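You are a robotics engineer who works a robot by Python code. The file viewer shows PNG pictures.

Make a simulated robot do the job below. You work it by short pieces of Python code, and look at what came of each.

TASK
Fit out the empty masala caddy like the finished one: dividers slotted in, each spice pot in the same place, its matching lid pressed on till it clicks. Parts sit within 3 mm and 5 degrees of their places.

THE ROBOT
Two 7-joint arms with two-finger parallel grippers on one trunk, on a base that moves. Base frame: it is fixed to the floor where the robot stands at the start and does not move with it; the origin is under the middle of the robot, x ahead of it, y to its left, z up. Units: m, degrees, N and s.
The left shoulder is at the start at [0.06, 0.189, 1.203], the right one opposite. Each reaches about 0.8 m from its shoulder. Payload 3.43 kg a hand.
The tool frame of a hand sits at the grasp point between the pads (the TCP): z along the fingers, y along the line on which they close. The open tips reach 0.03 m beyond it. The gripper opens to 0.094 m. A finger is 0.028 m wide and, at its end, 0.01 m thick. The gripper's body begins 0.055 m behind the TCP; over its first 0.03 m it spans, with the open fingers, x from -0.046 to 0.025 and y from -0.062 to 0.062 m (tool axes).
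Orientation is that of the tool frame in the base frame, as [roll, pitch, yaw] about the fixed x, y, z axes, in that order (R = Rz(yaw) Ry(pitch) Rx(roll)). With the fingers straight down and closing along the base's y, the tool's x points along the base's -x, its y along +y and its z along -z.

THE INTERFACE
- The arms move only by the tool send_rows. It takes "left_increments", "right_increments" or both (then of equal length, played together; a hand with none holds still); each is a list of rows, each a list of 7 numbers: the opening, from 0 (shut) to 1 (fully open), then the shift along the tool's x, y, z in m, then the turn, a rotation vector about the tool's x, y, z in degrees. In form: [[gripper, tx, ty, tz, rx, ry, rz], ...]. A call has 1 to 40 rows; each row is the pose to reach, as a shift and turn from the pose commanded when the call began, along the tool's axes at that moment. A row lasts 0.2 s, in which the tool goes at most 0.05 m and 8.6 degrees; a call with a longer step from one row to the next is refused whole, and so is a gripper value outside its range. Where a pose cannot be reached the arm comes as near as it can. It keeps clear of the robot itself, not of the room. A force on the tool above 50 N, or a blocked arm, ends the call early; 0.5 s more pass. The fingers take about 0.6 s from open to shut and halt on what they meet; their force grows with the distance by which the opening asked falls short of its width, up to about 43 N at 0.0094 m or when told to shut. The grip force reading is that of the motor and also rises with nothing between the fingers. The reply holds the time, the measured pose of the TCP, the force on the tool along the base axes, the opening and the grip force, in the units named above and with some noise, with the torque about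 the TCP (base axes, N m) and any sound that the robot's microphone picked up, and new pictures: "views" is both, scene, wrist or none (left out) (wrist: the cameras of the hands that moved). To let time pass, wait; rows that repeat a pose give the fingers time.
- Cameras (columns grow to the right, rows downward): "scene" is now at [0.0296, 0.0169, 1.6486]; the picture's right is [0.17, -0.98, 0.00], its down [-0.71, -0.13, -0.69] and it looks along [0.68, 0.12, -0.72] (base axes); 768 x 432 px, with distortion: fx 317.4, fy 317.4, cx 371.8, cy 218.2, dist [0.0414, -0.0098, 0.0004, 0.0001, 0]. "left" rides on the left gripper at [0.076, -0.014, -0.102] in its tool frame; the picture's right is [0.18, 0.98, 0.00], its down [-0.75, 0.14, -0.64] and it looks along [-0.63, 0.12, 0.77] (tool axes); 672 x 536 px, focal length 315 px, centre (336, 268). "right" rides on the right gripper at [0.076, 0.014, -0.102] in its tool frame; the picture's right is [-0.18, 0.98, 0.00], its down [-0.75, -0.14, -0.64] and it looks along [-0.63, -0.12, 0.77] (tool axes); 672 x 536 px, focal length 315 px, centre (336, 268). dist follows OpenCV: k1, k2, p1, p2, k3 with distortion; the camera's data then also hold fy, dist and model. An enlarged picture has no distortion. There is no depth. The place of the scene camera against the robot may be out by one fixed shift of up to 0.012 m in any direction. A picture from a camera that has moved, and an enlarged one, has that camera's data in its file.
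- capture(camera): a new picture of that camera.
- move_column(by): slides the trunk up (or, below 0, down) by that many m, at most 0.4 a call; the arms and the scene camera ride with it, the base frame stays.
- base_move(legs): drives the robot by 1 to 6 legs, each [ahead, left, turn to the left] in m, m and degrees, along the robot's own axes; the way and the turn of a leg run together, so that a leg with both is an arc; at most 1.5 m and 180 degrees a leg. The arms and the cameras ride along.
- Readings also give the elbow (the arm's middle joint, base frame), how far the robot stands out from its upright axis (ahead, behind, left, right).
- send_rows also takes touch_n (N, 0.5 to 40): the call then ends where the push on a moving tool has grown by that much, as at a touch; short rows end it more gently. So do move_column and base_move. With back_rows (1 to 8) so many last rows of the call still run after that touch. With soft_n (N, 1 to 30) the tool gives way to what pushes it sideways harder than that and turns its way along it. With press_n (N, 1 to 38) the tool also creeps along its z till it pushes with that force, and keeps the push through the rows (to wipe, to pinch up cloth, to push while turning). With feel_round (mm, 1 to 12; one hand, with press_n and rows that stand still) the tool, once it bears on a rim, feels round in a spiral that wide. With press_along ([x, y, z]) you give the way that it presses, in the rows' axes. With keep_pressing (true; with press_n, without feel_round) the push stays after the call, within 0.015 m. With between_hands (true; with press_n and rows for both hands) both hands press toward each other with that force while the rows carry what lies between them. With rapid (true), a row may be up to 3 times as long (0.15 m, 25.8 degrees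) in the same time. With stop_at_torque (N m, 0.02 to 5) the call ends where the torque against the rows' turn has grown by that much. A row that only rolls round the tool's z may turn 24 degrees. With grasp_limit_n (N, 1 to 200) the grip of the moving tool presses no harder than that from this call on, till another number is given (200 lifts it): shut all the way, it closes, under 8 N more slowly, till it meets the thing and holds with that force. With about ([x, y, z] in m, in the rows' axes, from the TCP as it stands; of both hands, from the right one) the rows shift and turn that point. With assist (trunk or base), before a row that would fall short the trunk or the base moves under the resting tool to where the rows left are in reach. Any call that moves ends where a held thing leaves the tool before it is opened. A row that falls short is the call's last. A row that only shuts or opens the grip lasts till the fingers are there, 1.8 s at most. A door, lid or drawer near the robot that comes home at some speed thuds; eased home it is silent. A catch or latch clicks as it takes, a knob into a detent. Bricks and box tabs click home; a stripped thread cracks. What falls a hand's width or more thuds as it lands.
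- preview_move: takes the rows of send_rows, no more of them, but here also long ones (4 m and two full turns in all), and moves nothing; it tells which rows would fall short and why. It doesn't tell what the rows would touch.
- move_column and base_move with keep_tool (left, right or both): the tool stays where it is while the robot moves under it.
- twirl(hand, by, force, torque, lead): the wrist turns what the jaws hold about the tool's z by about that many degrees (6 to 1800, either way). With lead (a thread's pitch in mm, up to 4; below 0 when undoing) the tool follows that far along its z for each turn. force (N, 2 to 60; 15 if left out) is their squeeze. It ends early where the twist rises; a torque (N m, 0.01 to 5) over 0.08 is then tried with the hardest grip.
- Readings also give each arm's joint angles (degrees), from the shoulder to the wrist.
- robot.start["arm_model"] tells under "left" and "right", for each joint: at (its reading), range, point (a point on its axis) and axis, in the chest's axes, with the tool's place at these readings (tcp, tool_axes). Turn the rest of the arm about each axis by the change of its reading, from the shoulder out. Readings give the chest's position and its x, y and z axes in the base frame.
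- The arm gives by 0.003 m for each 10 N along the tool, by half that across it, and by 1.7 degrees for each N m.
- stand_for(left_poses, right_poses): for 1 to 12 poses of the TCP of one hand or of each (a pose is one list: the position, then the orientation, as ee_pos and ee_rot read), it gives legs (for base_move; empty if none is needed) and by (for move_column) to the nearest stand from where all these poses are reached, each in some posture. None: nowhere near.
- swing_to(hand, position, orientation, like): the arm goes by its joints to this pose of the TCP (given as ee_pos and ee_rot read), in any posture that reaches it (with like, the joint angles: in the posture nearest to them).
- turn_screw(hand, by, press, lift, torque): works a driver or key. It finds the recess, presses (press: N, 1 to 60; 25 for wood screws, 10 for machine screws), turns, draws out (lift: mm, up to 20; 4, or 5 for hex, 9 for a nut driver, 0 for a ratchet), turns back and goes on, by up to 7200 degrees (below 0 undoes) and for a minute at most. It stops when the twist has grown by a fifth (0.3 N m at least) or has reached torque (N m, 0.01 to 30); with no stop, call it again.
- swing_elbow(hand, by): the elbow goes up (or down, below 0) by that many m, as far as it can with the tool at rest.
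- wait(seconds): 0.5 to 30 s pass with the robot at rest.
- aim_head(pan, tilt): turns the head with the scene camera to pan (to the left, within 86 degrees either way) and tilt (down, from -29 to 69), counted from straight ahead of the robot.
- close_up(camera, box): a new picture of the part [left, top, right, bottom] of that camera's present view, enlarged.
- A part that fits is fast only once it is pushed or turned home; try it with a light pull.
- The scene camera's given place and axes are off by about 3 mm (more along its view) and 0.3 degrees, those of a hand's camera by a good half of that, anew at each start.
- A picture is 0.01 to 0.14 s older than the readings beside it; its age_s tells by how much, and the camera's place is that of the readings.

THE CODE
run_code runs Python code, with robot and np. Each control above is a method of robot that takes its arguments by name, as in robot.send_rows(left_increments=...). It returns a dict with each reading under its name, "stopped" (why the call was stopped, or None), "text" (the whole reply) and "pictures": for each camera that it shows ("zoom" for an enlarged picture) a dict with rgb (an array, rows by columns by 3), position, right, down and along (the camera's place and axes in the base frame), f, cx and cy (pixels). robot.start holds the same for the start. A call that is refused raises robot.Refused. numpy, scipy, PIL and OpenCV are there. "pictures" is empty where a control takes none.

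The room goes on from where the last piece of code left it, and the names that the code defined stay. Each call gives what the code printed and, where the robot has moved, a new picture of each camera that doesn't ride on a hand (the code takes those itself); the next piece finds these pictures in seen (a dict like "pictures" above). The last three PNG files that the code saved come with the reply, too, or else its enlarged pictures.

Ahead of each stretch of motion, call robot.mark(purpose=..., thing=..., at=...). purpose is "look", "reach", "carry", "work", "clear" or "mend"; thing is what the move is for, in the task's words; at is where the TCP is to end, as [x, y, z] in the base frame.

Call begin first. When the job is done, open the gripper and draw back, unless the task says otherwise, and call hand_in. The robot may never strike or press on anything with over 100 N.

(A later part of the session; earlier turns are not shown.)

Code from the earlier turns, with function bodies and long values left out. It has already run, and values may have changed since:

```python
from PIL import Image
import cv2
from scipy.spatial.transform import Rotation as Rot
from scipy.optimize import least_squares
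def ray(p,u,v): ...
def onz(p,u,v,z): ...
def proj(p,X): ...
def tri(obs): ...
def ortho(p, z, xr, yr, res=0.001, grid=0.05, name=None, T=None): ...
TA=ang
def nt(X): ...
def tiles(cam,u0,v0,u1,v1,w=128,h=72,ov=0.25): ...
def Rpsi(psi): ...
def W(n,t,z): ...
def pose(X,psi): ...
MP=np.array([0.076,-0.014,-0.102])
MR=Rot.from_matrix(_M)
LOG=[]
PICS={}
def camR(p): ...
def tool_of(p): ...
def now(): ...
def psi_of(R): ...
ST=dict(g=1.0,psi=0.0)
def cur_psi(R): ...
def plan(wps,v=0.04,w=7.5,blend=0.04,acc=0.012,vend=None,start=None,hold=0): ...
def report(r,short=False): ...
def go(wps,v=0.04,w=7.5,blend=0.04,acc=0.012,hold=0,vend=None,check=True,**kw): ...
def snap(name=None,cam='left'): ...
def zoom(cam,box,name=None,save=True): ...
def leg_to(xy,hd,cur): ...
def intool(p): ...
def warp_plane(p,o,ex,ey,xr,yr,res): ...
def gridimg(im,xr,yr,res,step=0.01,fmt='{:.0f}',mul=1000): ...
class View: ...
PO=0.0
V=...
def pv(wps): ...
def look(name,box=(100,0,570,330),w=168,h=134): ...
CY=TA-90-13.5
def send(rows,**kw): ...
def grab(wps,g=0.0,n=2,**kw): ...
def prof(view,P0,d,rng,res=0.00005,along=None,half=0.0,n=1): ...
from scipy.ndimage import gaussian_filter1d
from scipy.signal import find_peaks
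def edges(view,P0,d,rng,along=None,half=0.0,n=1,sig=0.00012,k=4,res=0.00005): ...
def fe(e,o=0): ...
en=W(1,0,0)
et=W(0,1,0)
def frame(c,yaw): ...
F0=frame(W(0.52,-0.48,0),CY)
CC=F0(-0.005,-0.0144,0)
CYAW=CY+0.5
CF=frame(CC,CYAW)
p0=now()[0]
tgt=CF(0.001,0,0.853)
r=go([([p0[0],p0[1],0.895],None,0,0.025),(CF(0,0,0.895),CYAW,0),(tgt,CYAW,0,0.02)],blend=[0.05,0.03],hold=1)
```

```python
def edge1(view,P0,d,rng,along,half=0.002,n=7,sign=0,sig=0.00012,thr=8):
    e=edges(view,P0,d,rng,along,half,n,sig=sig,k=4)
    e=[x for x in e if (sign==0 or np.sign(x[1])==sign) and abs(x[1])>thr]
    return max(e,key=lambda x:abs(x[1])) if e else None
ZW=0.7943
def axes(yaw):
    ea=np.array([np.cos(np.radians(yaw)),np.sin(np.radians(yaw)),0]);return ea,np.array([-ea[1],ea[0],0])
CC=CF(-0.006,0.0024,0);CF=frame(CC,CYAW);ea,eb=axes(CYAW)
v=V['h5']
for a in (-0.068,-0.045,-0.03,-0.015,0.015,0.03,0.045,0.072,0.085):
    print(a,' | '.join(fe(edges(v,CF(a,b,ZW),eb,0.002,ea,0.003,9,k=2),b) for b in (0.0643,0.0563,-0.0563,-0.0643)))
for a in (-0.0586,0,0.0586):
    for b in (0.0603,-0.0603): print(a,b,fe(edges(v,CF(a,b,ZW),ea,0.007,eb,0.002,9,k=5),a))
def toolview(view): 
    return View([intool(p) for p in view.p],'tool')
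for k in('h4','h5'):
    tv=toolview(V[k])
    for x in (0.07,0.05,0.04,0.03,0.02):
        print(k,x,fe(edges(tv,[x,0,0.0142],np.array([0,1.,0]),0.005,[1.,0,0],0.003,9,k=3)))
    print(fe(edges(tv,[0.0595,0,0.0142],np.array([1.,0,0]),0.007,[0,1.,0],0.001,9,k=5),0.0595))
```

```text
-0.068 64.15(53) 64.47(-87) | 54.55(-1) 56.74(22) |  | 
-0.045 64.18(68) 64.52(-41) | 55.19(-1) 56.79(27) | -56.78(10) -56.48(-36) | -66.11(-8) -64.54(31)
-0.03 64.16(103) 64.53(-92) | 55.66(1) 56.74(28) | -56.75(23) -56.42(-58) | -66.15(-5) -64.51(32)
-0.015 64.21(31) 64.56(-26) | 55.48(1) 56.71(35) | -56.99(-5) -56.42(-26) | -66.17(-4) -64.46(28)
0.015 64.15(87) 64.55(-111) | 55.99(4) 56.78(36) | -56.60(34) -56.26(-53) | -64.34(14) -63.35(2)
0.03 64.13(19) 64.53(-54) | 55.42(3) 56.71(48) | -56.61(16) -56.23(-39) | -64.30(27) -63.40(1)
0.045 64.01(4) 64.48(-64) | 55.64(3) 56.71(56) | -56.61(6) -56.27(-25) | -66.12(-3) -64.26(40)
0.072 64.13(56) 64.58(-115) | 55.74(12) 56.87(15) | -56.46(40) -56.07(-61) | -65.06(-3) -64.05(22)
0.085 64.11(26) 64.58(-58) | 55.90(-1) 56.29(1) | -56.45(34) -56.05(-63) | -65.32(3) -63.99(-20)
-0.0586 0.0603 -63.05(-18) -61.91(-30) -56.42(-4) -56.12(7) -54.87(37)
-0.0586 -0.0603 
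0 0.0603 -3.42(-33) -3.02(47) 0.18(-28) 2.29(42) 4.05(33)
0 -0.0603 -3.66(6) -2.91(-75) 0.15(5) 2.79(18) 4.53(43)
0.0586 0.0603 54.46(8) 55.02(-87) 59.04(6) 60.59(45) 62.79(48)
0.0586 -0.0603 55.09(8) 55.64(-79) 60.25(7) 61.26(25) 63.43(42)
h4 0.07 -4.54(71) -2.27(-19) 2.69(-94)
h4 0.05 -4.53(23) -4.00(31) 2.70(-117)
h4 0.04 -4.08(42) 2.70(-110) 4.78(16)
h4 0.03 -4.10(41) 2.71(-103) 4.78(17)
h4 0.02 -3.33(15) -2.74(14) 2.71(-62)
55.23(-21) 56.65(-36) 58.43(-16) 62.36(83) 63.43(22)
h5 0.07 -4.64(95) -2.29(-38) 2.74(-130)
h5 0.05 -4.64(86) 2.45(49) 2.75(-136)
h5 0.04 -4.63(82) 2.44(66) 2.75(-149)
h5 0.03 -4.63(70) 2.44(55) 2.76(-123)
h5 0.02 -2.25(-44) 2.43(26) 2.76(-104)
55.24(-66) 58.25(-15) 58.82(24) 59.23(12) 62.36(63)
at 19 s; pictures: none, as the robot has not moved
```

```python
CC=CF(0.00005,0.0001,0);CYAW+=0.15;CF=frame(CC,CYAW);ea,eb=axes(CYAW)
def cad(P): 
    d=np.array(P)-CC; return np.array([d@ea,d@eb,P[2]])*1000
robot.mark(purpose='carry',thing='long divider',at=CF(0.0003,-0.0002,0.8085).tolist())
r=go([(CF(0.0003,-0.0002,0.847),CYAW,0),(CF(0.0003,-0.0002,0.827),CYAW,0)],v=0.006,acc=0.004,blend=0.003,touch_n=4)
print(cad(now()[0]),cad(r['left_ee_pos']),r['left_ee_rot'])
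look('h6',(100,0,570,330))
def cadfit(v,z=None,aa=(-0.045,-0.03,-0.015,0.015,0.03,0.045),show=True):
    z=ZW if z is None else z
    for a in aa: print(a,' | '.join(fe(edges(v,CF(a,b,z),eb,0.0025,ea,0.003,9,k=2),b) for b in (0.0645,0.0565,-0.0565,-0.0645)))
    for a in (-0.059,0,0.059):
        for b in (0.0605,-0.0605): print(a,b,fe(edges(v,CF(a,b,z),ea,0.007,eb,0.002,9,k=5),a))
cadfit(V['h6'])
zoom('scene',[305,255,410,350],'s6z');
```

```text
t=20.9 stop=None tcp=[ 0.6932 -0.0042  0.8269] nt=[ 0.511  -0.4683  0.8269] psi=-60.81 tilt=[-0.16 -0.21] F=[0.8, -0.1, -0.7] T=[0.0, -0.01, 0.01] open=0.0043 gf=42.7 ["left joints allow a turn about the tool's z of: [120.0, -210.0]", 'stops so far: 1']
   J [-5.4, 54.3, 29.1, 78.2, 0.3, 18.0, -44.0] chest [0.207, -0.0573, 1.2023]
[  1.7465   0.4679 826.9488] [  2.0454   1.8451 826.4   ] [179.9, 0.2, 119.3]
-0.045 64.52(81) 64.85(-51) | 55.45(-1) 57.06(37) | -57.30(22) -57.00(-57) | -66.45(-6) -65.03(24)
-0.03 64.44(112) 64.78(-153) | 56.99(36) 58.26(-1) | -57.33(18) -57.01(-72) | -66.52(-5) -65.09(34)
-0.015 64.47(35) 65.06(33) | 56.88(41) 58.83(-1) | -57.08(-48) -55.58(-2) | -66.64(-5) -65.10(36)
0.015 64.32(91) 64.67(-87) | 55.71(2) 56.87(37) | -57.34(42) -57.00(-65) | -66.83(-3) -65.07(27)
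0.03 64.21(11) 64.60(-57) | 55.57(2) 56.74(46) | -57.37(31) -57.01(-50) | -66.85(-3) -65.07(34)
0.045 64.09(4) 64.53(-61) | 56.69(58) 57.22(-3) | -57.48(14) -57.12(-34) | -65.93(6) -65.13(26)
-0.059 0.0605 -61.56(-27) -60.49(-27) -55.45(-8) -54.70(33) -53.32(37)
-0.059 -0.0605 -60.58(-75) -59.68(10) -56.53(9) -54.80(12) -53.41(48)
0 0.0605 -1.74(9) -1.17(-42) 0.60(11) 4.11(45) 6.05(35)
0 -0.0605 -2.17(17) -1.57(-93) 1.43(6) 4.15(32) 6.07(50)
0.059 0.0605 57.21(-72) 58.30(-4) 62.80(44) 63.84(6) 65.24(24)
0.059 -0.0605 57.38(-100) 60.20(7) 62.08(6) 62.98(37) 65.43(51)
at 21 s; pictures: scene, h6.png, s6z.png
```

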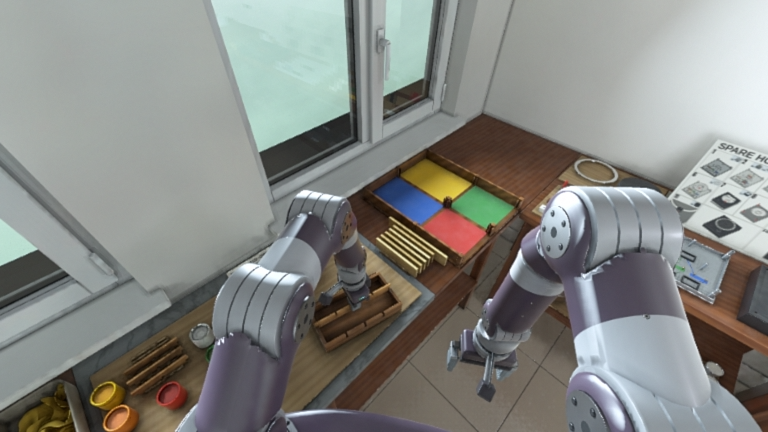

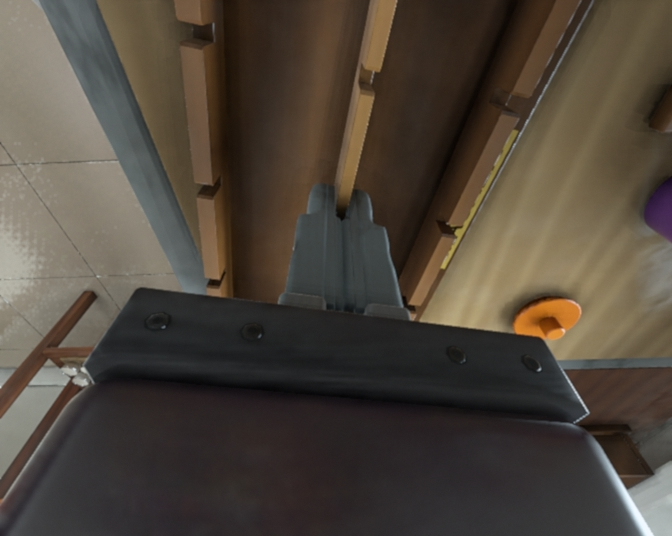

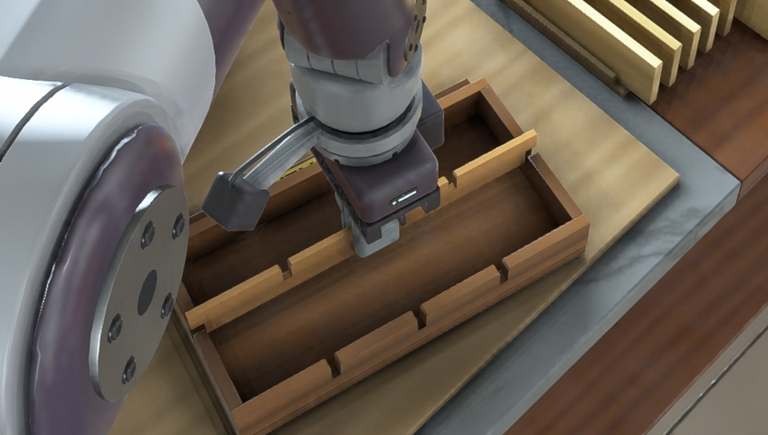

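```python
def meas(r):
    p,R=now(); p2=np.array(r['left_ee_pos']);R2=Rot.from_euler('xyz',r['left_ee_rot'],degrees=True)
    return (p+p2)/2, Rot.concatenate([R,R2]).mean()
_p,_R=now()
CMD=dict(p=_p.copy(),R=Rot.from_rotvec(np.radians([-0.1,-0.14,0]))*Rpsi(-60.79))
HIST=[]
def send(rows,gain=0.25,**kw):
    rows=[[float(x) for x in q] for q in rows]
    r=robot.send_rows(left_increments=rows,**kw)
    mp,mR=meas(r); last=rows[-1]
    p=CMD['p']+CMD['R'].apply(last[1:4]);R=CMD['R']*Rot.from_rotvec(last[4:7],degrees=True)
    F=np.array(r['left_wrist_force']); free=np.linalg.norm(F)<3
    HIST.append((p.copy(),R,mp,mR,r))
    print('   meas-cmd mm',((mp-p)*1000).round(1),'deg',(mR*R.inv()).as_rotvec(degrees=True).round(2))
    if r['stopped'] or kw.get('press_n') or kw.get('soft_n'):
        p=mp; R=Rot.from_rotvec((mR*R.inv()).as_rotvec()*(0.5 if (mR*R.inv()).magnitude()<0.01 else 1))*R
    elif free:
        p=p+(mp-p)*gain; R=Rot.from_rotvec((mR*R.inv()).as_rotvec()*gain)*R
    CMD['p'],CMD['R']=p,R; ST['g']=last[0]
    report(r); return r
def go(wps,v=0.04,w=7.5,blend=0.04,acc=0.012,hold=0,vend=None,check=True,pre=None,tail=None,**kw):
    rows,end=plan(wps,v,w,blend,acc,vend,hold=hold,start=(CMD['p'],CMD['R']))
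    if pre: rows=[[g,0,0,0,0,0,0] for g in pre]+rows
    if tail: rows=rows+[[g]+rows[-1][1:] for g in tail]
    assert len(rows)<=40,len(rows)
    if check:
        pv=robot.preview_move(left_increments=rows)
        if 'every row is in reach' not in pv['text']: print('PREVIEW',pv['text']); raise RuntimeError('out of reach')
    ST['psi']=end[3]
    return send(rows,**kw)
def setpose(p,P,R):
    q=dict(p); q['position']=P+R.apply(MP); M=(R*MR).as_matrix(); q['right'],q['down'],q['along']=M[:,0],M[:,1],M[:,2]; return q
def look(name,box=(100,0,570,330),w=168,h=134,true=False):
    p=snap(name); ps=tiles('left',*box,w=w,h=h)+[p]
    V[name+'_raw']=View(ps,'left')
    V[name]=View(ps if true else [setpose(q,CMD['p'],CMD['R']) for q in ps],'left'); V[name].cmd=(CMD['p'].copy(),CMD['R']); return V[name]
p=CMD['p'].copy()
t1=p-0.0009*eb; 
robot.mark(purpose='work',thing='long divider',at=[t1[0],t1[1],0.8093])
r=go([([t1[0],t1[1],0.824],-60.79,0),([t1[0],t1[1],0.8065],-60.79,0)],v=0.004,acc=0.003,blend=0.002,hold=3,touch_n=15)
look('h7',true=True); cadfit(V['h7'],aa=(-0.045,0.015))
zoom('scene',[305,265,410,350],'s7z');
```

```text
meas-cmd mm [ 0.2 -0.9  3.8] deg [-0.13  0.17  0.08]
t=22.8 stop=None tcp=[ 0.6921 -0.0052  0.8102] nt=[ 0.5095 -0.4684  0.8102] psi=-60.73 tilt=[-0.16  0.16] F=[1.2, 1.5, 6.9] T=[0.06, -0.03, 0.02] open=0.0043 gf=42.8 ["left joints allow a turn about the tool's z of: [120.0, -210.0]", 'stops so far: 1']
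   J [-5.5, 57.7, 28.9, 75.7, 0.3, 17.7, -43.9] chest [0.2055, -0.057, 1.2027]
-0.045 65.21(-114) 66.43(175) | 54.39(1) 57.38(39) | -57.84(26) -57.54(-53) | -66.82(-6) -65.58(24)
0.015 64.79(102) 65.23(-129) | 55.92(2) 57.29(33) | -57.81(50) -57.48(-64) | -66.01(-2) -65.53(32)
-0.059 0.0605 -61.58(-10) -60.53(-12) -55.44(-5) -54.71(13) -53.36(19)
-0.059 -0.0605 
0 0.0605 -1.72(17) -1.21(-43) 2.98(-11) 4.53(38) 6.57(29)
0 -0.0605 -1.40(17) -0.89(-98) 1.98(6) 4.88(29) 6.86(39)
0.059 0.0605 52.99(-24) 55.91(1) 56.39(1) 58.36(1) 63.33(1)
0.059 -0.0605 53.84(-86) 55.47(3) 56.41(1) 57.26(2) 57.79(2)
at 23 s; pictures: scene, h7.png, s7z.png
```

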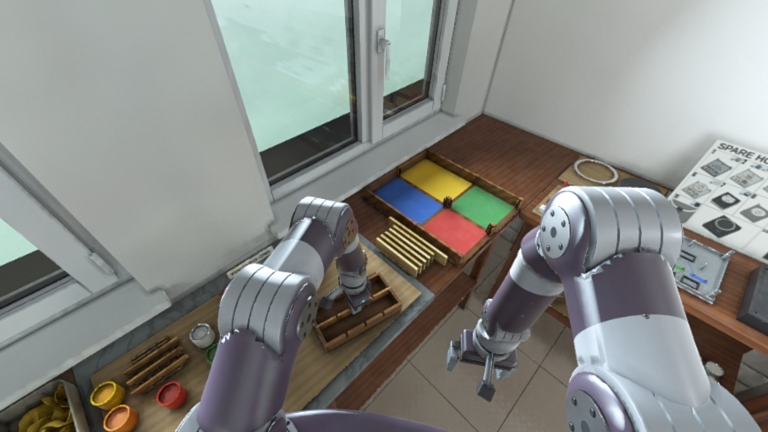

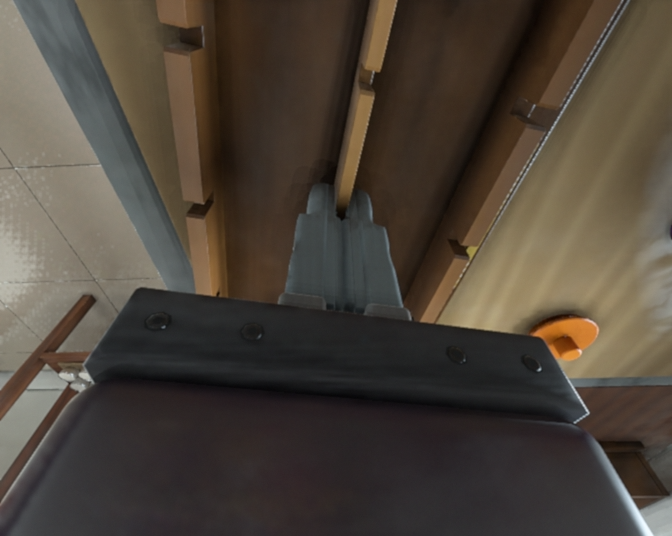

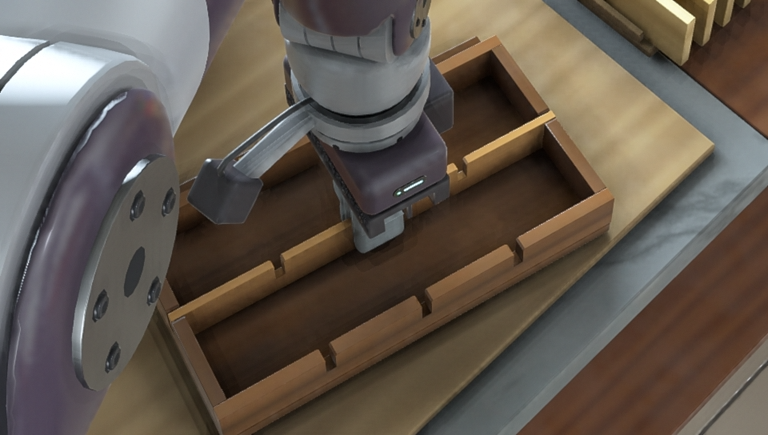

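```python
ZW=0.795
CC=CF(0.001,-0.0001,0);CF=frame(CC,CYAW)
def up(dz): return CMD['p']+np.array([0,0,dz])
def atz(p,z): return np.array([p[0],p[1],z])
robot.mark(purpose='clear',thing='long divider',at=atz(CMD['p'],0.85).tolist())
r=go([(up(0.003),None,0.22)],hold=1)
PR=TA-90+0.05
robot.mark(purpose='reach',thing='first short divider',at=W(0.782,0.024,0.798).tolist())
r=go([(atz(CMD['p'],0.875),None,0.22,0.03),(W(0.782,0.024,0.875),PR,0.22),(W(0.782,0.024,0.835),PR,0.22,0.02)],blend=[0.035,0.03])
look('h8',(0,0,570,330))
def rackfit(v,n0,z=0.784):
    for n in (n0,n0-0.032,n0-0.064):
        print(round(n,3),' | '.join(fe(edges(v,W(n,t,z),en,0.005,et,0.003,9,k=3),n) for t in (0.06,0.04,0.0)),'|| t:',fe(edges(v,W(n,0.066,z),et,0.006,en,0.001,5,k=2),0.066))
rackfit(V['h8'],0.782); print(nt(CMD['p']),psi_of(CMD['R']))
```

```text
meas-cmd mm [-0.3  0.1 -0.2] deg [-0.01  0.25  0.07]
t=23.3 stop=None tcp=[ 0.692  -0.005   0.8094] nt=[ 0.5096 -0.4681  0.8094] psi=-60.73 tilt=[-0.02  0.27] F=[0.4, -0.4, -0.8] T=[-0.01, 0.0, -0.02] open=0.0203 gf=0.0 ["left joints allow a turn about the tool's z of: [120.0, -210.0]", 'stops so far: 1']
   J [-5.5, 57.4, 29.1, 76.1, 0.3, 17.5, -43.9] chest [0.2061, -0.0566, 1.2026]
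   meas-cmd mm [-4.   2.4  1.2] deg [-0.17  0.01  0.18]
t=28.1 stop=None tcp=[0.5591 0.5447 0.837 ] nt=[0.7801 0.0285 0.837 ] psi=-47.61 tilt=[-0.19  0.02] F=[0.5, 0.2, -0.1] T=[0.02, 0.0, 0.03] open=0.0203 gf=0.0 ["left joints allow a turn about the tool's z of: [60.0, -270.0]", 'stops so far: 1']
   J [70.5, 68.6, 17.4, 57.1, 0.1, 37.0, -106.5] chest [0.2062, -0.0545, 1.2023]
0.782 778.92(29) 779.82(38) 785.91(-72) | 778.87(20) 779.60(36) 785.93(-88) | 777.79(-119) 778.89(38) 785.93(-84) || t: 63.77(-46) 69.24(12)
0.75 749.05(85) 754.02(-56) 754.60(-22) | 746.37(47) 749.07(92) 754.01(-55) | 746.40(30) 749.08(50) 750.22(19) || t: 63.72(-53) 68.15(11)
0.718 717.34(75) 721.75(9) 722.14(-52) | 715.38(-8) 717.33(80) 722.16(-50) | 715.17(-7) 717.32(68) 722.15(-44) || t: 63.68(-44) 64.54(9)
[0.7817 0.0251 0.8353] -47.74616526149767
at 28 s; pictures: scene, h8.png
```

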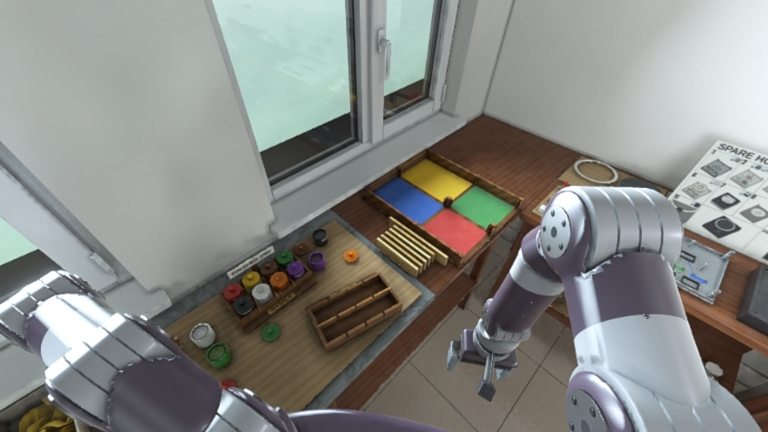

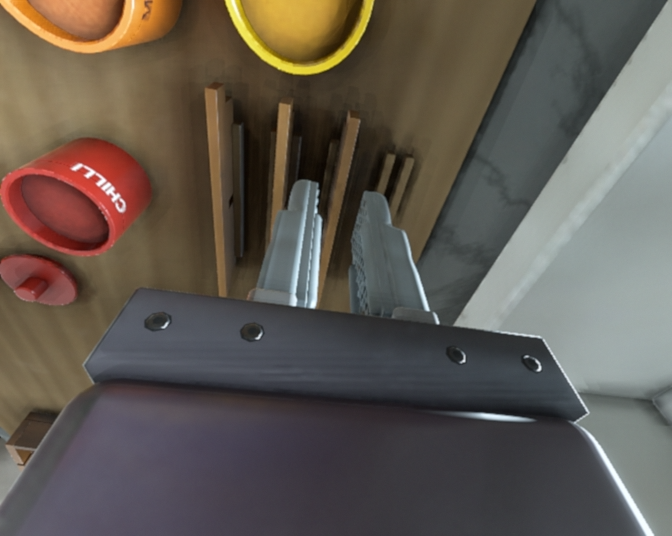

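```python
def send(rows,gain=None,**kw):
    rows=[[float(x) for x in q] for q in rows]
    r=robot.send_rows(left_increments=rows,**kw)
    mp,mR=meas(r); last=rows[-1]
    Lm=np.linalg.norm(last[1:4])
    gp=float(np.clip(0.25+Lm/0.25,0.25,1)) if gain is None else gain; gr=min(gp,0.6)
    p=CMD['p']+CMD['R'].apply(last[1:4]);R=CMD['R']*Rot.from_rotvec(last[4:7],degrees=True)
    F=np.array(r['left_wrist_force']); free=np.linalg.norm(F)<3
    HIST.append((p.copy(),R,mp,mR,r))
    print('   meas-cmd mm',((mp-p)*1000).round(1),'deg',(mR*R.inv()).as_rotvec(degrees=True).round(2))
    if r['stopped'] or kw.get('press_n') or kw.get('soft_n'):
        p=mp; R=Rot.from_rotvec((mR*R.inv()).as_rotvec()*(0.5 if (mR*R.inv()).magnitude()<0.01 else 1))*R
    elif free:
        p=p+(mp-p)*gp; R=Rot.from_rotvec((mR*R.inv()).as_rotvec()*gr)*R
    CMD['p'],CMD['R']=p,R; ST['g']=last[0]
    report(r,short=True); return r
t=W(0.7833,0.021,0.797)
robot.mark(purpose='reach',thing='first short divider',at=t.tolist())
r=go([(atz(t,0.82),-47.84,0.22),(t,-47.84,0.22)],v=0.012,acc=0.006,blend=0.01,tail=[0.22,0,0])
look('h9',(0,0,570,330))
def heldfit(name,z=0.0142):
    tv=toolview(V[name])
    for x in (0.038,0.03,0.02):
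        print(x,fe(edges(tv,[x,0,z],np.array([0,1.,0]),0.005,[1.,0,0],0.002,9,k=4)))
    print('end',fe(edges(tv,[0.0425,0.0002,z],np.array([1.,0,0]),0.007,[0,1.,0],0.001,9,k=3),0.0425))
heldfit('h9'); rackfit(V['h9'],0.782);print(nt(CMD['p']))
```

```text
meas-cmd mm [-1.7 -1.   0.1] deg [-0.22  0.15  0.25]
t=30.2 stop=None tcp=[0.5649 0.5403 0.7972] nt=[0.7814 0.0214 0.7972] psi=-47.59 tilt=[-0.23  0.21] F=[-0.6, 0.2, 0.8] T=[0.0, -0.05, -0.03] open=0.0039 gf=43.0 ["left joints allow a turn about the tool's z of: [60.0, -270.0]", 'stops so far: 1']
0.038 -4.52(59) -2.54(9) -2.15(14) 2.80(-90)
0.03 -4.58(16) -3.87(41) -2.18(12) 2.81(-94)
0.02 -2.93(18) -2.23(-11) 2.82(-70) 4.83(6)
end 45.13(-52) 48.46(-10) 48.86(17)
0.782 777.80(59) 780.15(15) 785.04(-88) | 779.73(17) 780.12(10) 785.09(-68) | 781.51(-42) 781.73(-42) 785.68(17) || t: 66.59(-54) 71.52(16)
0.75 748.32(136) 753.26(-66) 754.14(-16) | 746.74(47) 748.33(111) 753.25(-77) | 746.76(38) 748.36(82) 753.26(-59) || t: 66.81(-68) 71.04(10)
0.718 716.65(101) 721.07(9) 721.47(-51) | 716.67(100) 717.26(-7) 721.47(-52) | 716.28(-4) 716.71(79) 721.51(-53) || t: 66.77(-58) 67.83(7)
[0.7825 0.0212 0.797 ]
at 30 s; pictures: scene, h9.png
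```

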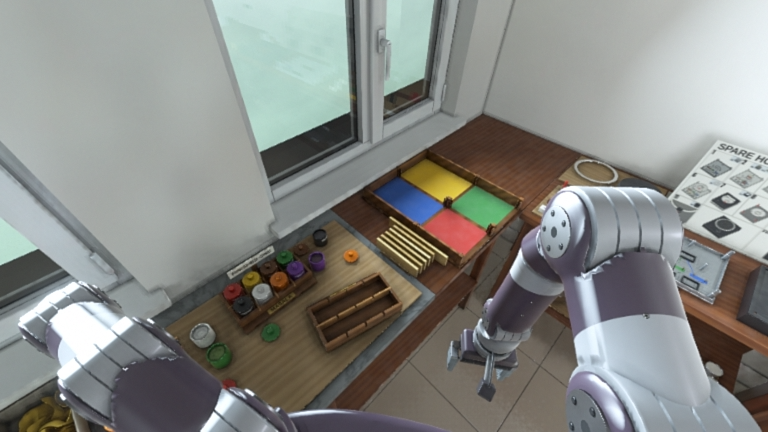

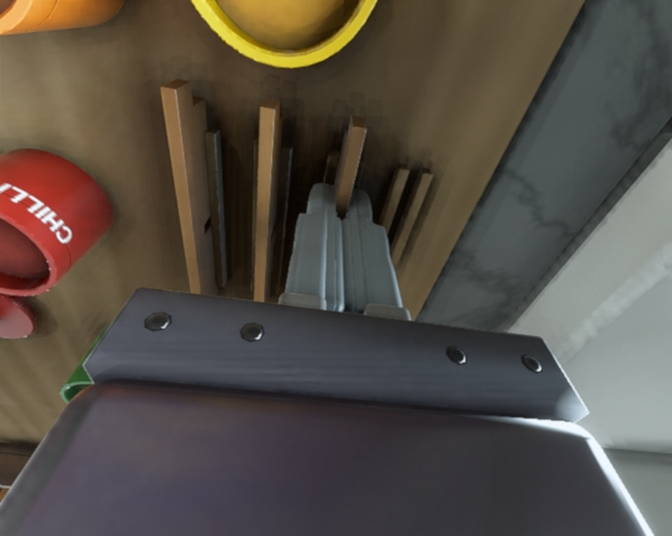

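```python
for k in ('h5','h6','h8_raw','h9_raw'):
    ps=V[k].p; print(k,np.ptp([p['position'] for p in ps],axis=0),[p['age_s'] for p in ps[:3]],nt(tool_of(ps[-1])[0]))
for e,er,p,R in LOG: print(nt(np.array(e))*1000,((nt(np.array(e))-nt(p))*1000).round(1),(Rot.from_euler('xyz',er,degrees=True)*R.inv()).as_rotvec(degrees=True).round(2))
for H in HIST: print(H[4]['left_joint angles'],H[4]['chest position'],H[4]['chest axes'],H[4]['robot x, y, heading'],H[4]['right_ee_pos'])
rackfit(V['h8_raw'],0.782);rackfit(V['h9_raw'],0.782)
```

```text
h5 [0. 0. 0.] [0.025, 0.025, 0.025] [ 0.5095 -0.4728  0.851 ]
h6 [0. 0. 0.] [0.026, 0.026, 0.026] [ 0.511  -0.4683  0.8269]
h8_raw [0. 0. 0.] [0.034, 0.034, 0.034] [0.7801 0.0285 0.837 ]
h9_raw [0. 0. 0.] [0.044, 0.044, 0.044] [0.7814 0.0214 0.7972]
[ 528.7193  153.9702 1061.9   ] [ 1.4 -0.6  0.4] [0.12 0.13 0.  ]
[ 661.8799 -133.8664 1061.5   ] [ 0.3 -0.4 -0.5] [0.12 0.   0.12]
[814.9274   1.9472 847.2   ] [ 0.3 -1.4 -1.9] [0.04 0.05 0.  ]
[814.2632   1.0647 796.9   ] [ 1.1 -0.4 -1.3] [ 0.01  0.08 -0.  ]
[ 510.6396 -474.3374  852.3   ] [ 1.2 -1.5  1.3] [ 0.07 -0.16 -0.02]
[ 512.2835 -468.946   826.4   ] [ 1.3 -0.6 -0.5] [0.04 0.02 0.11]
[ 509.8292 -469.4218  810.4   ] [ 0.3 -1.   0.2] [0.06 0.02 0.03]
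[ 510.3771 -467.6247  809.3   ] [ 0.8  0.5 -0.1] [ 0.01 -0.05  0.03]
[781.1861  28.4495 835.4   ] [ 1.1 -0.  -1.6] [ 0.05 -0.01  0.01]
[781.2543  21.3731 797.    ] [-0.2 -0.  -0.2] [ 0.02 -0.13 -0.01]
[-5.5, 57.7, 28.9, 75.7, 0.3, 17.7, -43.9] [0.2055, -0.057, 1.2027] [[0.9794, -0.2018, -0.0013], [0.2018, 0.9794, 0.0], [0.0013, -0.0002, 1.0]] [0.2025, -0.0574, -11.5] [0.4787, -0.2729, 0.9331]
[-5.5, 57.4, 29.1, 76.1, 0.3, 17.5, -43.9] [0.2061, -0.0566, 1.2026] [[0.9794, -0.2019, -0.0021], [0.2019, 0.9794, 0.0001], [0.002, -0.0005, 1.0]] [0.2025, -0.0574, -11.5] [0.4791, -0.2732, 0.9331]
[70.5, 68.6, 17.4, 57.1, 0.1, 37.0, -106.5] [0.2062, -0.0545, 1.2023] [[0.9794, -0.2018, -0.001], [0.2018, 0.9794, -0.0016], [0.0013, 0.0014, 1.0]] [0.2025, -0.0574, -11.5] [0.4791, -0.2711, 0.9337]
[69.6, 75.8, 16.2, 51.8, 0.0, 36.3, -105.6] [0.2063, -0.0545, 1.2023] [[0.9794, -0.2018, -0.001], [0.2018, 0.9794, -0.0017], [0.0013, 0.0014, 1.0]] [0.2025, -0.0574, -11.5] [0.4791, -0.2711, 0.9337]
0.782 777.27(45) 778.17(16) 784.35(-83) | 777.27(20) 778.00(36) 784.41(-88) | 777.38(37) 779.58(14) 784.50(-80) || t: 66.64(-53) 70.25(16)
0.75 747.07(111) 752.10(-64) 754.08(-26) | 747.13(90) 752.13(-53) 752.80(-23) | 747.26(45) 748.25(25) 751.52(17) || t: 66.52(-65) 69.66(-12)
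0.718 714.95(88) 719.44(10) 719.85(-53) | 714.99(78) 715.61(-7) 719.89(-48) | 715.07(64) 719.97(-44) 721.82(-5) || t: 66.40(-66) 69.00(13)
0.782 777.64(11) 778.92(15) 783.83(-86) | 778.56(17) 778.95(10) 783.92(-68) | 780.46(-41) 780.69(-40) 784.64(16) || t: 66.78(-46) 71.68(14)
0.75 747.04(136) 751.99(-66) 754.83(-25) | 745.51(47) 747.11(111) 752.04(-77) | 745.64(38) 747.25(82) 752.15(-59) || t: 66.90(-72) 71.16(11)
0.718 715.25(100) 719.69(9) 720.09(-52) | 715.33(101) 715.92(-8) 720.15(-53) | 715.47(77) 716.04(-5) 720.29(-53) || t: 66.74(-62) 68.89(11)
at 30 s; pictures: none, as the robot has not moved
```

```python
a,b=[cv2.cvtColor(PICS[k]['rgb'],cv2.COLOR_RGB2GRAY).astype(np.float32) for k in('s5z','s6z')]
for nm,(u0,v0,u1,v1) in dict(caddy=(470,190,620,300),board=(600,60,760,260)).items(): print(nm,cv2.phaseCorrelate(a[v0:v1,u0:u1],b[v0:v1,u0:u1],cv2.createHanningWindow((u1-u0,v1-v0),cv2.CV_32F)))
def plan(wps,v=0.04,w=7.5,blend=0.04,acc=0.012,vend=None,start=None,hold=0):
    p0,R0=start if start is not None else (CMD['p'],CMD['R'])
    ps0=cur_psi(R0)
    Q=[np.r_[p0,ps0,ST['g']]]; Vv=[]
    for wp in wps:
        Q.append(np.r_[wp[0],Q[-1][3] if wp[1] is None else wp[1],Q[-1][4] if wp[2] is None else wp[2]]); Vv.append(wp[3] if len(wp)>3 else v)
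    Q=np.array(Q); k=v/w
    def L(a,b): return max(np.linalg.norm(b[:3]-a[:3]),abs(b[3]-a[3])*k,1e-6)
    pts=[Q[0]];vs=[Vv[0]]
    def line(a,b,vv):
        if L(a,b)<1e-5 and len(pts)>1: return
        n=max(1,int(L(a,b)/0.0005))
        for s in np.linspace(0,1,n+1)[1:]: pts.append(a+(b-a)*s);vs.append(vv)
    last=Q[0]
    for i in range(1,len(Q)-1):
        bl=blend[i-1] if hasattr(blend,'__len__') else blend
        b1,b2=bl if hasattr(bl,'__len__') else (bl,bl)
        l1,l2=L(Q[i-1],Q[i]),L(Q[i],Q[i+1])
        a=Q[i]+(Q[i-1]-Q[i])*min(b1/l1,0.5 if i>1 else 0.9); b=Q[i]+(Q[i+1]-Q[i])*min(b2/l2,0.5 if i<len(Q)-2 else 0.9)
        line(last,a,Vv[i-1])
        dd=2*(a-2*Q[i]+b)[:3]
        for s in np.linspace(0,1,80)[1:]:
            d1=(2*(1-s)*(Q[i]-a)+2*s*(b-Q[i]))[:3]; kap=np.linalg.norm(np.cross(d1,dd))/(np.linalg.norm(d1)**3+1e-15)
            pts.append((1-s)**2*a+2*s*(1-s)*Q[i]+s*s*b); vs.append(min(Vv[i-1]+(Vv[i]-Vv[i-1])*s,max(0.004,np.sqrt(acc/(kap+1e-9)))))
        last=b
    line(last,Q[-1],Vv[-1])
    pts=np.array(pts);vs=np.array(vs,float)
    ds=np.array([L(a,b) for a,b in zip(pts[:-1],pts[1:])])
    vs[0]=0.001;vs[-1]=0.001 if vend is None else vend
    for i in range(1,len(vs)): vs[i]=min(vs[i],np.sqrt(vs[i-1]**2+2*acc*ds[i-1]))
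    for i in range(len(vs)-2,-1,-1): vs[i]=min(vs[i],np.sqrt(vs[i+1]**2+2*acc*ds[i]))
    t=np.r_[0,np.cumsum(2*ds/(vs[:-1]+vs[1:]))]
    n=max(1,int(np.ceil(t[-1])))
    S=np.array([np.interp(np.linspace(0,t[-1],n+1)[1:],t,pts[:,j]) for j in range(5)]).T
    rows=[];prev=np.zeros(3)
    tilt0=(R0*Rpsi(ps0).inv()).as_rotvec()
    for i,s in enumerate(S):
        f=min(1,(i+1)/max(1,min(n,4)))
        R=Rot.from_rotvec(tilt0*(1-f))*Rpsi(s[3])
        rv=(R0.inv()*R).as_rotvec(degrees=True)
        m=np.linalg.norm(rv)
        if m>90:
            alt=rv*(1-360/m)
            if np.linalg.norm(alt-prev)<np.linalg.norm(rv-prev): rv=alt
        prev=rv
        rows.append([float(np.clip(s[4],0,1))]+[float(x) for x in R0.inv().apply(s[:3]-p0)]+[float(x) for x in rv])
    rows+= [rows[-1]]*hold
    return rows,S[-1]
def meas(r): return now()
def look(name,box=(100,0,570,330),w=168,h=134):
    p=snap(name); V[name]=View(tiles('left',*box,w=w,h=h)+[p],'left'); V[name].tool=tool_of(p); return V[name]
CMD['p']=now()[0]
CC=CF(0.0007,0,0);CF=frame(CC,CYAW)
OFF=0.0645-0.0451
tgt=CF(0.059,-OFF,0.852)
robot.mark(purpose='carry',thing='first short divider',at=atz(tgt,0.809).tolist())
r=go([(atz(CMD['p'],0.895),None,0,0.03),(atz(tgt,0.895),CYAW+90,0),(tgt,CYAW+90,0,0.02)],blend=[(0.06,0.08),(0.08,0.035)],hold=1)
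look('h10',(0,0,670,345)); print(cad(now()[0]))
Image.fromarray(V['h10'].top(ZW,CC,CYAW,(-0.08,0.14),(-0.09,0.07),0.0002,gain=1.5)).save('cad.png')
```

```text
caddy ((0.01403681316750749, 0.047589801976066326), 0.892014027065701)
board ((0.11837058454433702, 0.0874933534662432), 1.0265658574104308)
   meas-cmd mm [-1.2 -0.4  0.4] deg [-0.08 -0.04 -0.01]
t=35.8 stop=None tcp=[ 0.7034 -0.0658  0.8524] nt=[ 0.4772 -0.5209  0.8524] psi=29.30 tilt=[-0.08 -0.04] F=[0.4, -0.5, -0.2] T=[0.0, 0.01, 0.0] open=0.0039 gf=43.1 ["left joints allow a turn about the tool's z of: [220.0, -110.0]", 'stops so far: 1']
[ 58.809  -20.6567 852.3778]
at 36 s; pictures: scene, h10.png, cad.png
```

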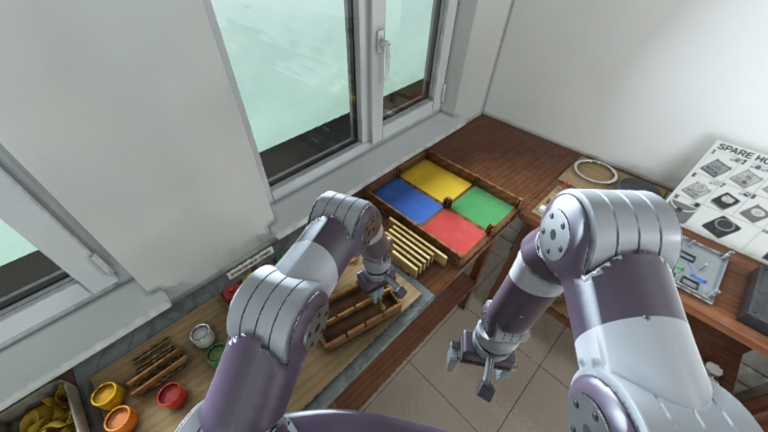

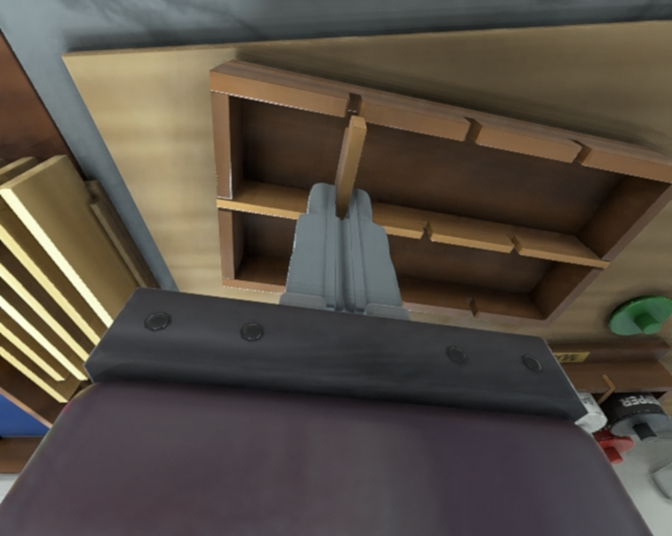

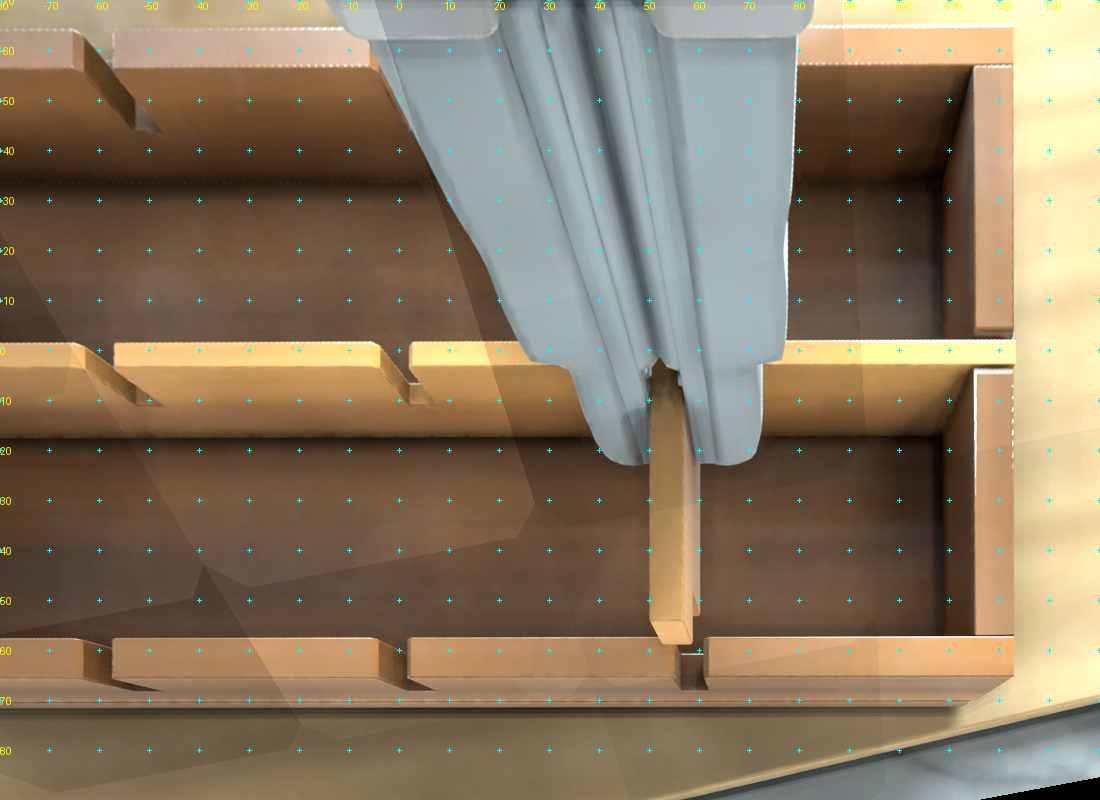

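```python
def raybox(o,D,lo,hi):
    with np.errstate(divide='ignore',invalid='ignore'):
        t1=(np.array(lo)-o)/D;t2=(np.array(hi)-o)/D
    a=np.minimum(t1,t2).max(1);b=np.maximum(t1,t2).min(1)
    return (a<b)&(a<1)&(b>0)
def visible(view,P,op,extra=()):
    P=np.atleast_2d(P)
    if view.kind!='left': return np.ones(len(P),bool)
    tp,tR=tool_of(view.p[-1]); Q=tR.inv().apply(P-tp); D=Q-MP; hid=np.zeros(len(P),bool); h_=op/2
    bx=[([-0.08,-0.066,-0.2],[0.0265,0.066,-0.0535])]+list(extra)
    for s in(1,-1):
        for (y0,y1,z0,z1) in((h_-0.0015,h_+0.012,0.008,0.032),(h_-0.003,h_+0.019,-0.06,0.012),(h_-0.003,h_+0.024,-0.06,-0.03)):
            bx.append(([-0.0165,min(s*y0,s*y1),z0],[0.0175,max(s*y0,s*y1),z1]))
    for lo,hi in bx: hid|=raybox(MP,D,lo,hi)
    uv=proj(view.p[-1],P)
    return ~hid&(uv[:,0]>3)&(uv[:,0]<668)&(uv[:,1]>3)&(uv[:,1]<290+0.116*(uv[:,0]-137)-4)
def fit_caddy(view,op,extra=(),rng=0.003,pots=(),verbose=True,x0=None):
    cam=np.array(view.p[-1]['position'])
    S=[]
    aa=[c+d for c in(-0.0885,-0.0295,0.0295,0.0885) for d in(-0.018,-0.006,0.006,0.018)]
    bb=[c+d for c in(-0.0295,0.0295) for d in(-0.018,-0.009,0,0.009,0.018)]
    for a in aa:
        for b in(0.0645,0.0565,-0.0565,-0.0645): S.append((a,b,1))
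    for b in bb:
        for a in(0.1235,0.1155,-0.1155,-0.1235): S.append((a,b,0))
    x=np.zeros(4) if x0 is None else np.array(x0,float)
    for it,rg in enumerate((rng,0.0012)):
        Fr=frame(CF(x[0]/1000,x[1]/1000,0),CYAW+x[2]); e=axes(CYAW+x[2]); z=ZW+x[3]/1000; M=[]
        for a,b,ax in S:
            P=Fr(a,b,z)
            if not visible(view,[P+e[ax]*rg,P-e[ax]*rg,P+e[1-ax]*0.003,P-e[1-ax]*0.003],op,extra).all(): continue
            hid=False
            for (pc,zt) in pots:
                for zz in np.linspace(z,zt,4):
                    Pq=cam+(P-cam)*(zz-cam[2])/(z-cam[2])
                    if np.linalg.norm(Pq[:2]-pc[:2])<0.0275: hid=True
            if hid: continue
            ed=edge1(view,P,e[ax],rg,e[1-ax],0.003,7,sig=0.00025,thr=8)
            if ed: M.append((P+e[ax]*ed[0],(a,b)[ax],ax))
        Ps=np.array([m[0] for m in M]);val=np.array([m[1] for m in M]);axs=np.array([m[2] for m in M])
        def res(x):
            Q=cam+(Ps-cam)*((ZW+x[3]/1000-cam[2])/(Ps[:,2]-cam[2]))[:,None]
            d=Q-CF(x[0]/1000,x[1]/1000,0); e=axes(CYAW+x[2])
            return np.r_[(np.where(axs==0,d@e[0],d@e[1])-val)*1000, x*[0.02,0.02,0.05,0.05]]
        o=least_squares(res,x,loss='soft_l1' if it==0 else 'cauchy',f_scale=0.25); x=o.x
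    rr=res(x)[:-4]
    if verbose: print('caddy da,db,dyaw,dz',x.round(2),'n',(axs==0).sum(),(axs==1).sum(),'inliers',(abs(rr)<0.4).sum(),'med',np.median(abs(rr)).round(2))
    return x
for k,op in(('h5',.005),('h6',.005),('h7',.005),('h10',.005)): fit_caddy(V[k],op)
v=V['h10']
print(fe(edges(v,CF(0.059,-0.0605,ZW),ea,0.007,eb,0.002,9,k=5),0.059))
print(fe(edges(v,CF(0.1235,-0.03,ZW),ea,0.003,eb,0.002,9,k=2),0.1235))
heldfit('h10')
```

```text
caddy da,db,dyaw,dz [-0.    0.18  0.   -0.7 ] n 0 38 inliers 34 med 0.08
caddy da,db,dyaw,dz [ 0.   -0.07 -0.07  0.27] n 0 32 inliers 30 med 0.05
caddy da,db,dyaw,dz [-0.   -0.23 -0.05  1.05] n 0 31 inliers 24 med 0.07
caddy da,db,dyaw,dz [-1.11 -1.1   0.13  1.17] n 39 42 inliers 76 med 0.09
54.79(-21) 55.43(-15) 55.95(-12) 60.59(27) 61.69(50)
122.72(33) 124.79(3)
0.038 -4.55(87) -2.20(-19) -1.85(-14) 2.84(-49)
0.03 -4.55(81) -3.38(10) -2.19(-28) 2.84(-53)
0.02 -3.76(-19) -2.93(23) -2.16(-24) 2.82(-29)
end 44.39(10) 45.04(24) 48.38(-49)
at 36 s; pictures: none, as the robot has not moved
```

```python
def insert(tx,psi,zend,mark):
    p,R=now(); d=tx-p; d[2]=0; dpsi=psi-cur_psi(R)
    c=CMD['p']+d; ps=cur_psi(CMD['R'])+dpsi; dz=CMD['p'][2]-p[2]
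    robot.mark(purpose='work',thing=mark,at=atz(tx,zend).tolist())
    return go([(atz(c,c[2]-0.006),ps,0),(atz(c,zend+dz-0.0025),ps,0)],v=0.005,acc=0.004,blend=0.003,hold=3,touch_n=14)
r=insert(CF(0.0584,-0.0203,0),CYAW+90.1,0.8094,'first short divider')
print(cad(now()[0]))
look('h11',(0,0,670,345)); fit_caddy(V['h11'],0.005)
zoom('scene',[305,265,410,350],'s11z');
```

```text
meas-cmd mm [ 1.3 -0.3  2.6] deg [-0.01 -0.23 -0.2 ]
t=38.6 stop=None tcp=[ 0.7048 -0.0656  0.8095] nt=[ 0.4784 -0.5217  0.8095] psi=29.21 tilt=[-0.01 -0.23] F=[-1.5, -0.7, 7.7] T=[0.07, -0.05, 0.03] open=0.0039 gf=42.9 ["left joints allow a turn about the tool's z of: [220.0, -110.0]", 'stops so far: 1']
[ 59.2851 -19.3213 809.5293]
caddy da,db,dyaw,dz [-0.08  0.3   0.03  0.44] n 15 25 inliers 38 med 0.09
at 39 s; pictures: scene, h11.png, s11z.png
```

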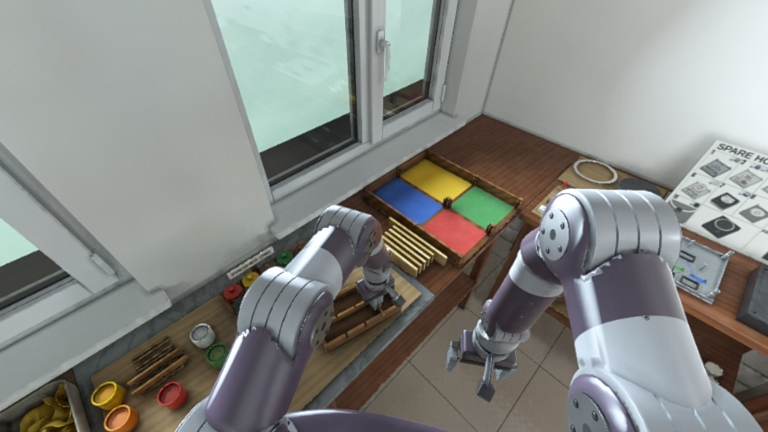

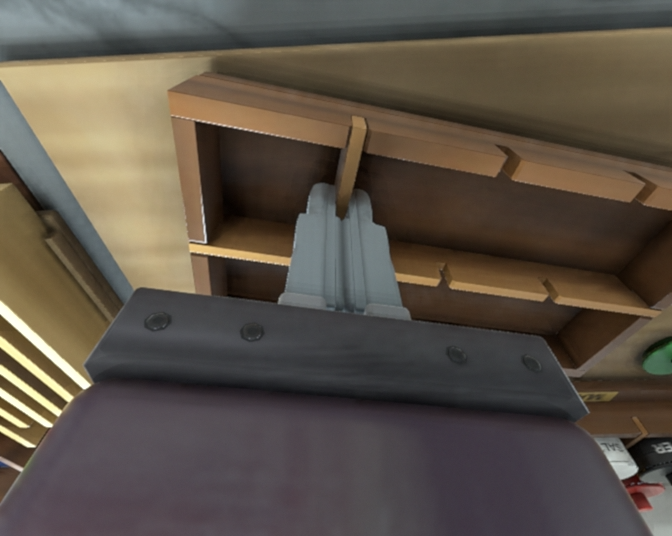

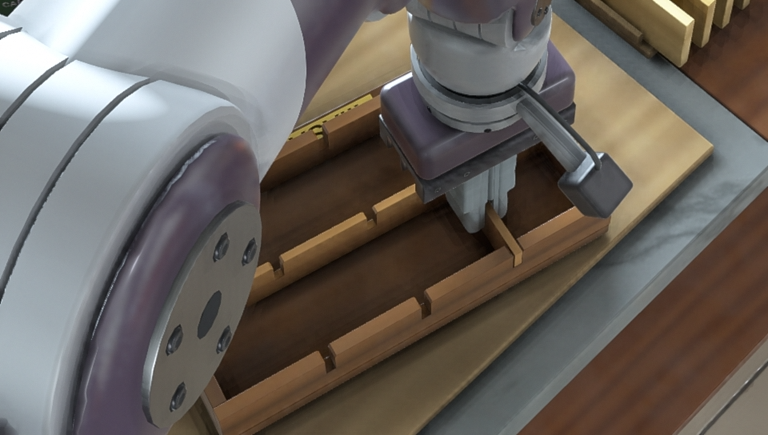

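```python
def release(g,thing,dz=0.0028):
    robot.mark(purpose='clear',thing=thing,at=up(dz).tolist())
    return go([(up(dz),None,g)],hold=1)
release(0.22,'first short divider')
t=W(0.7496,0.023,0.835)
robot.mark(purpose='reach',thing='second short divider',at=atz(t,0.798).tolist())
r=go([(atz(CMD['p'],0.88),None,0.22,0.03),(atz(t,0.88),PR,0.22),(t,PR,0.22,0.02)],blend=[(0.035,0.08),(0.08,0.035)],hold=1)
look('h12',(0,0,570,330)); rackfit(V['h12'],0.75); print(nt(CMD['p']))
```

```text
meas-cmd mm [ 1.   1.  -1.1] deg [ 0.14  0.27 -0.09]
t=39.4 stop=None tcp=[ 0.7045 -0.0643  0.8086] nt=[ 0.4791 -0.5205  0.8086] psi=29.32 tilt=[0.14 0.27] F=[-0.4, 0.4, 0.1] T=[0.03, 0.0, -0.01] open=0.0209 gf=0.0 ["left joints allow a turn about the tool's z of: [220.0, -110.0]", 'stops so far: 1']
   meas-cmd mm [-0.1 -0.5  0.1] deg [-0.22 -0.    0.04]
t=45.0 stop=None tcp=[0.5402 0.5197 0.8351] nt=[0.7492 0.0227 0.8351] psi=-47.75 tilt=[-0.22 -0.  ] F=[0.1, -0.7, 0.4] T=[0.01, -0.02, 0.0] open=0.0209 gf=0.1 ["left joints allow a turn about the tool's z of: [60.0, -280.0]", 'stops so far: 1']
0.75 745.37(22) 746.57(60) 751.38(-171) | 746.65(42) 751.45(-136) 754.40(-52) | 746.78(27) 751.61(-107) 754.55(-31) || t: 65.94(-75) 70.66(13)
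0.718 714.00(84) 718.92(-55) 721.39(-24) | 714.01(74) 718.98(-43) 720.95(-30) | 714.13(56) 717.54(16) 720.58(20) || t: 65.80(-60) 68.55(24)
0.686 681.34(-2) 682.36(-2) 686.71(-3) | 684.96(-2) 686.62(-2) 687.19(-3) | 686.16(1) 687.98(1) 688.30(1) || t: 71.30(-1) 71.74(-2)
[0.7492 0.0227 0.8351]
at 45 s; pictures: scene, h12.png
```

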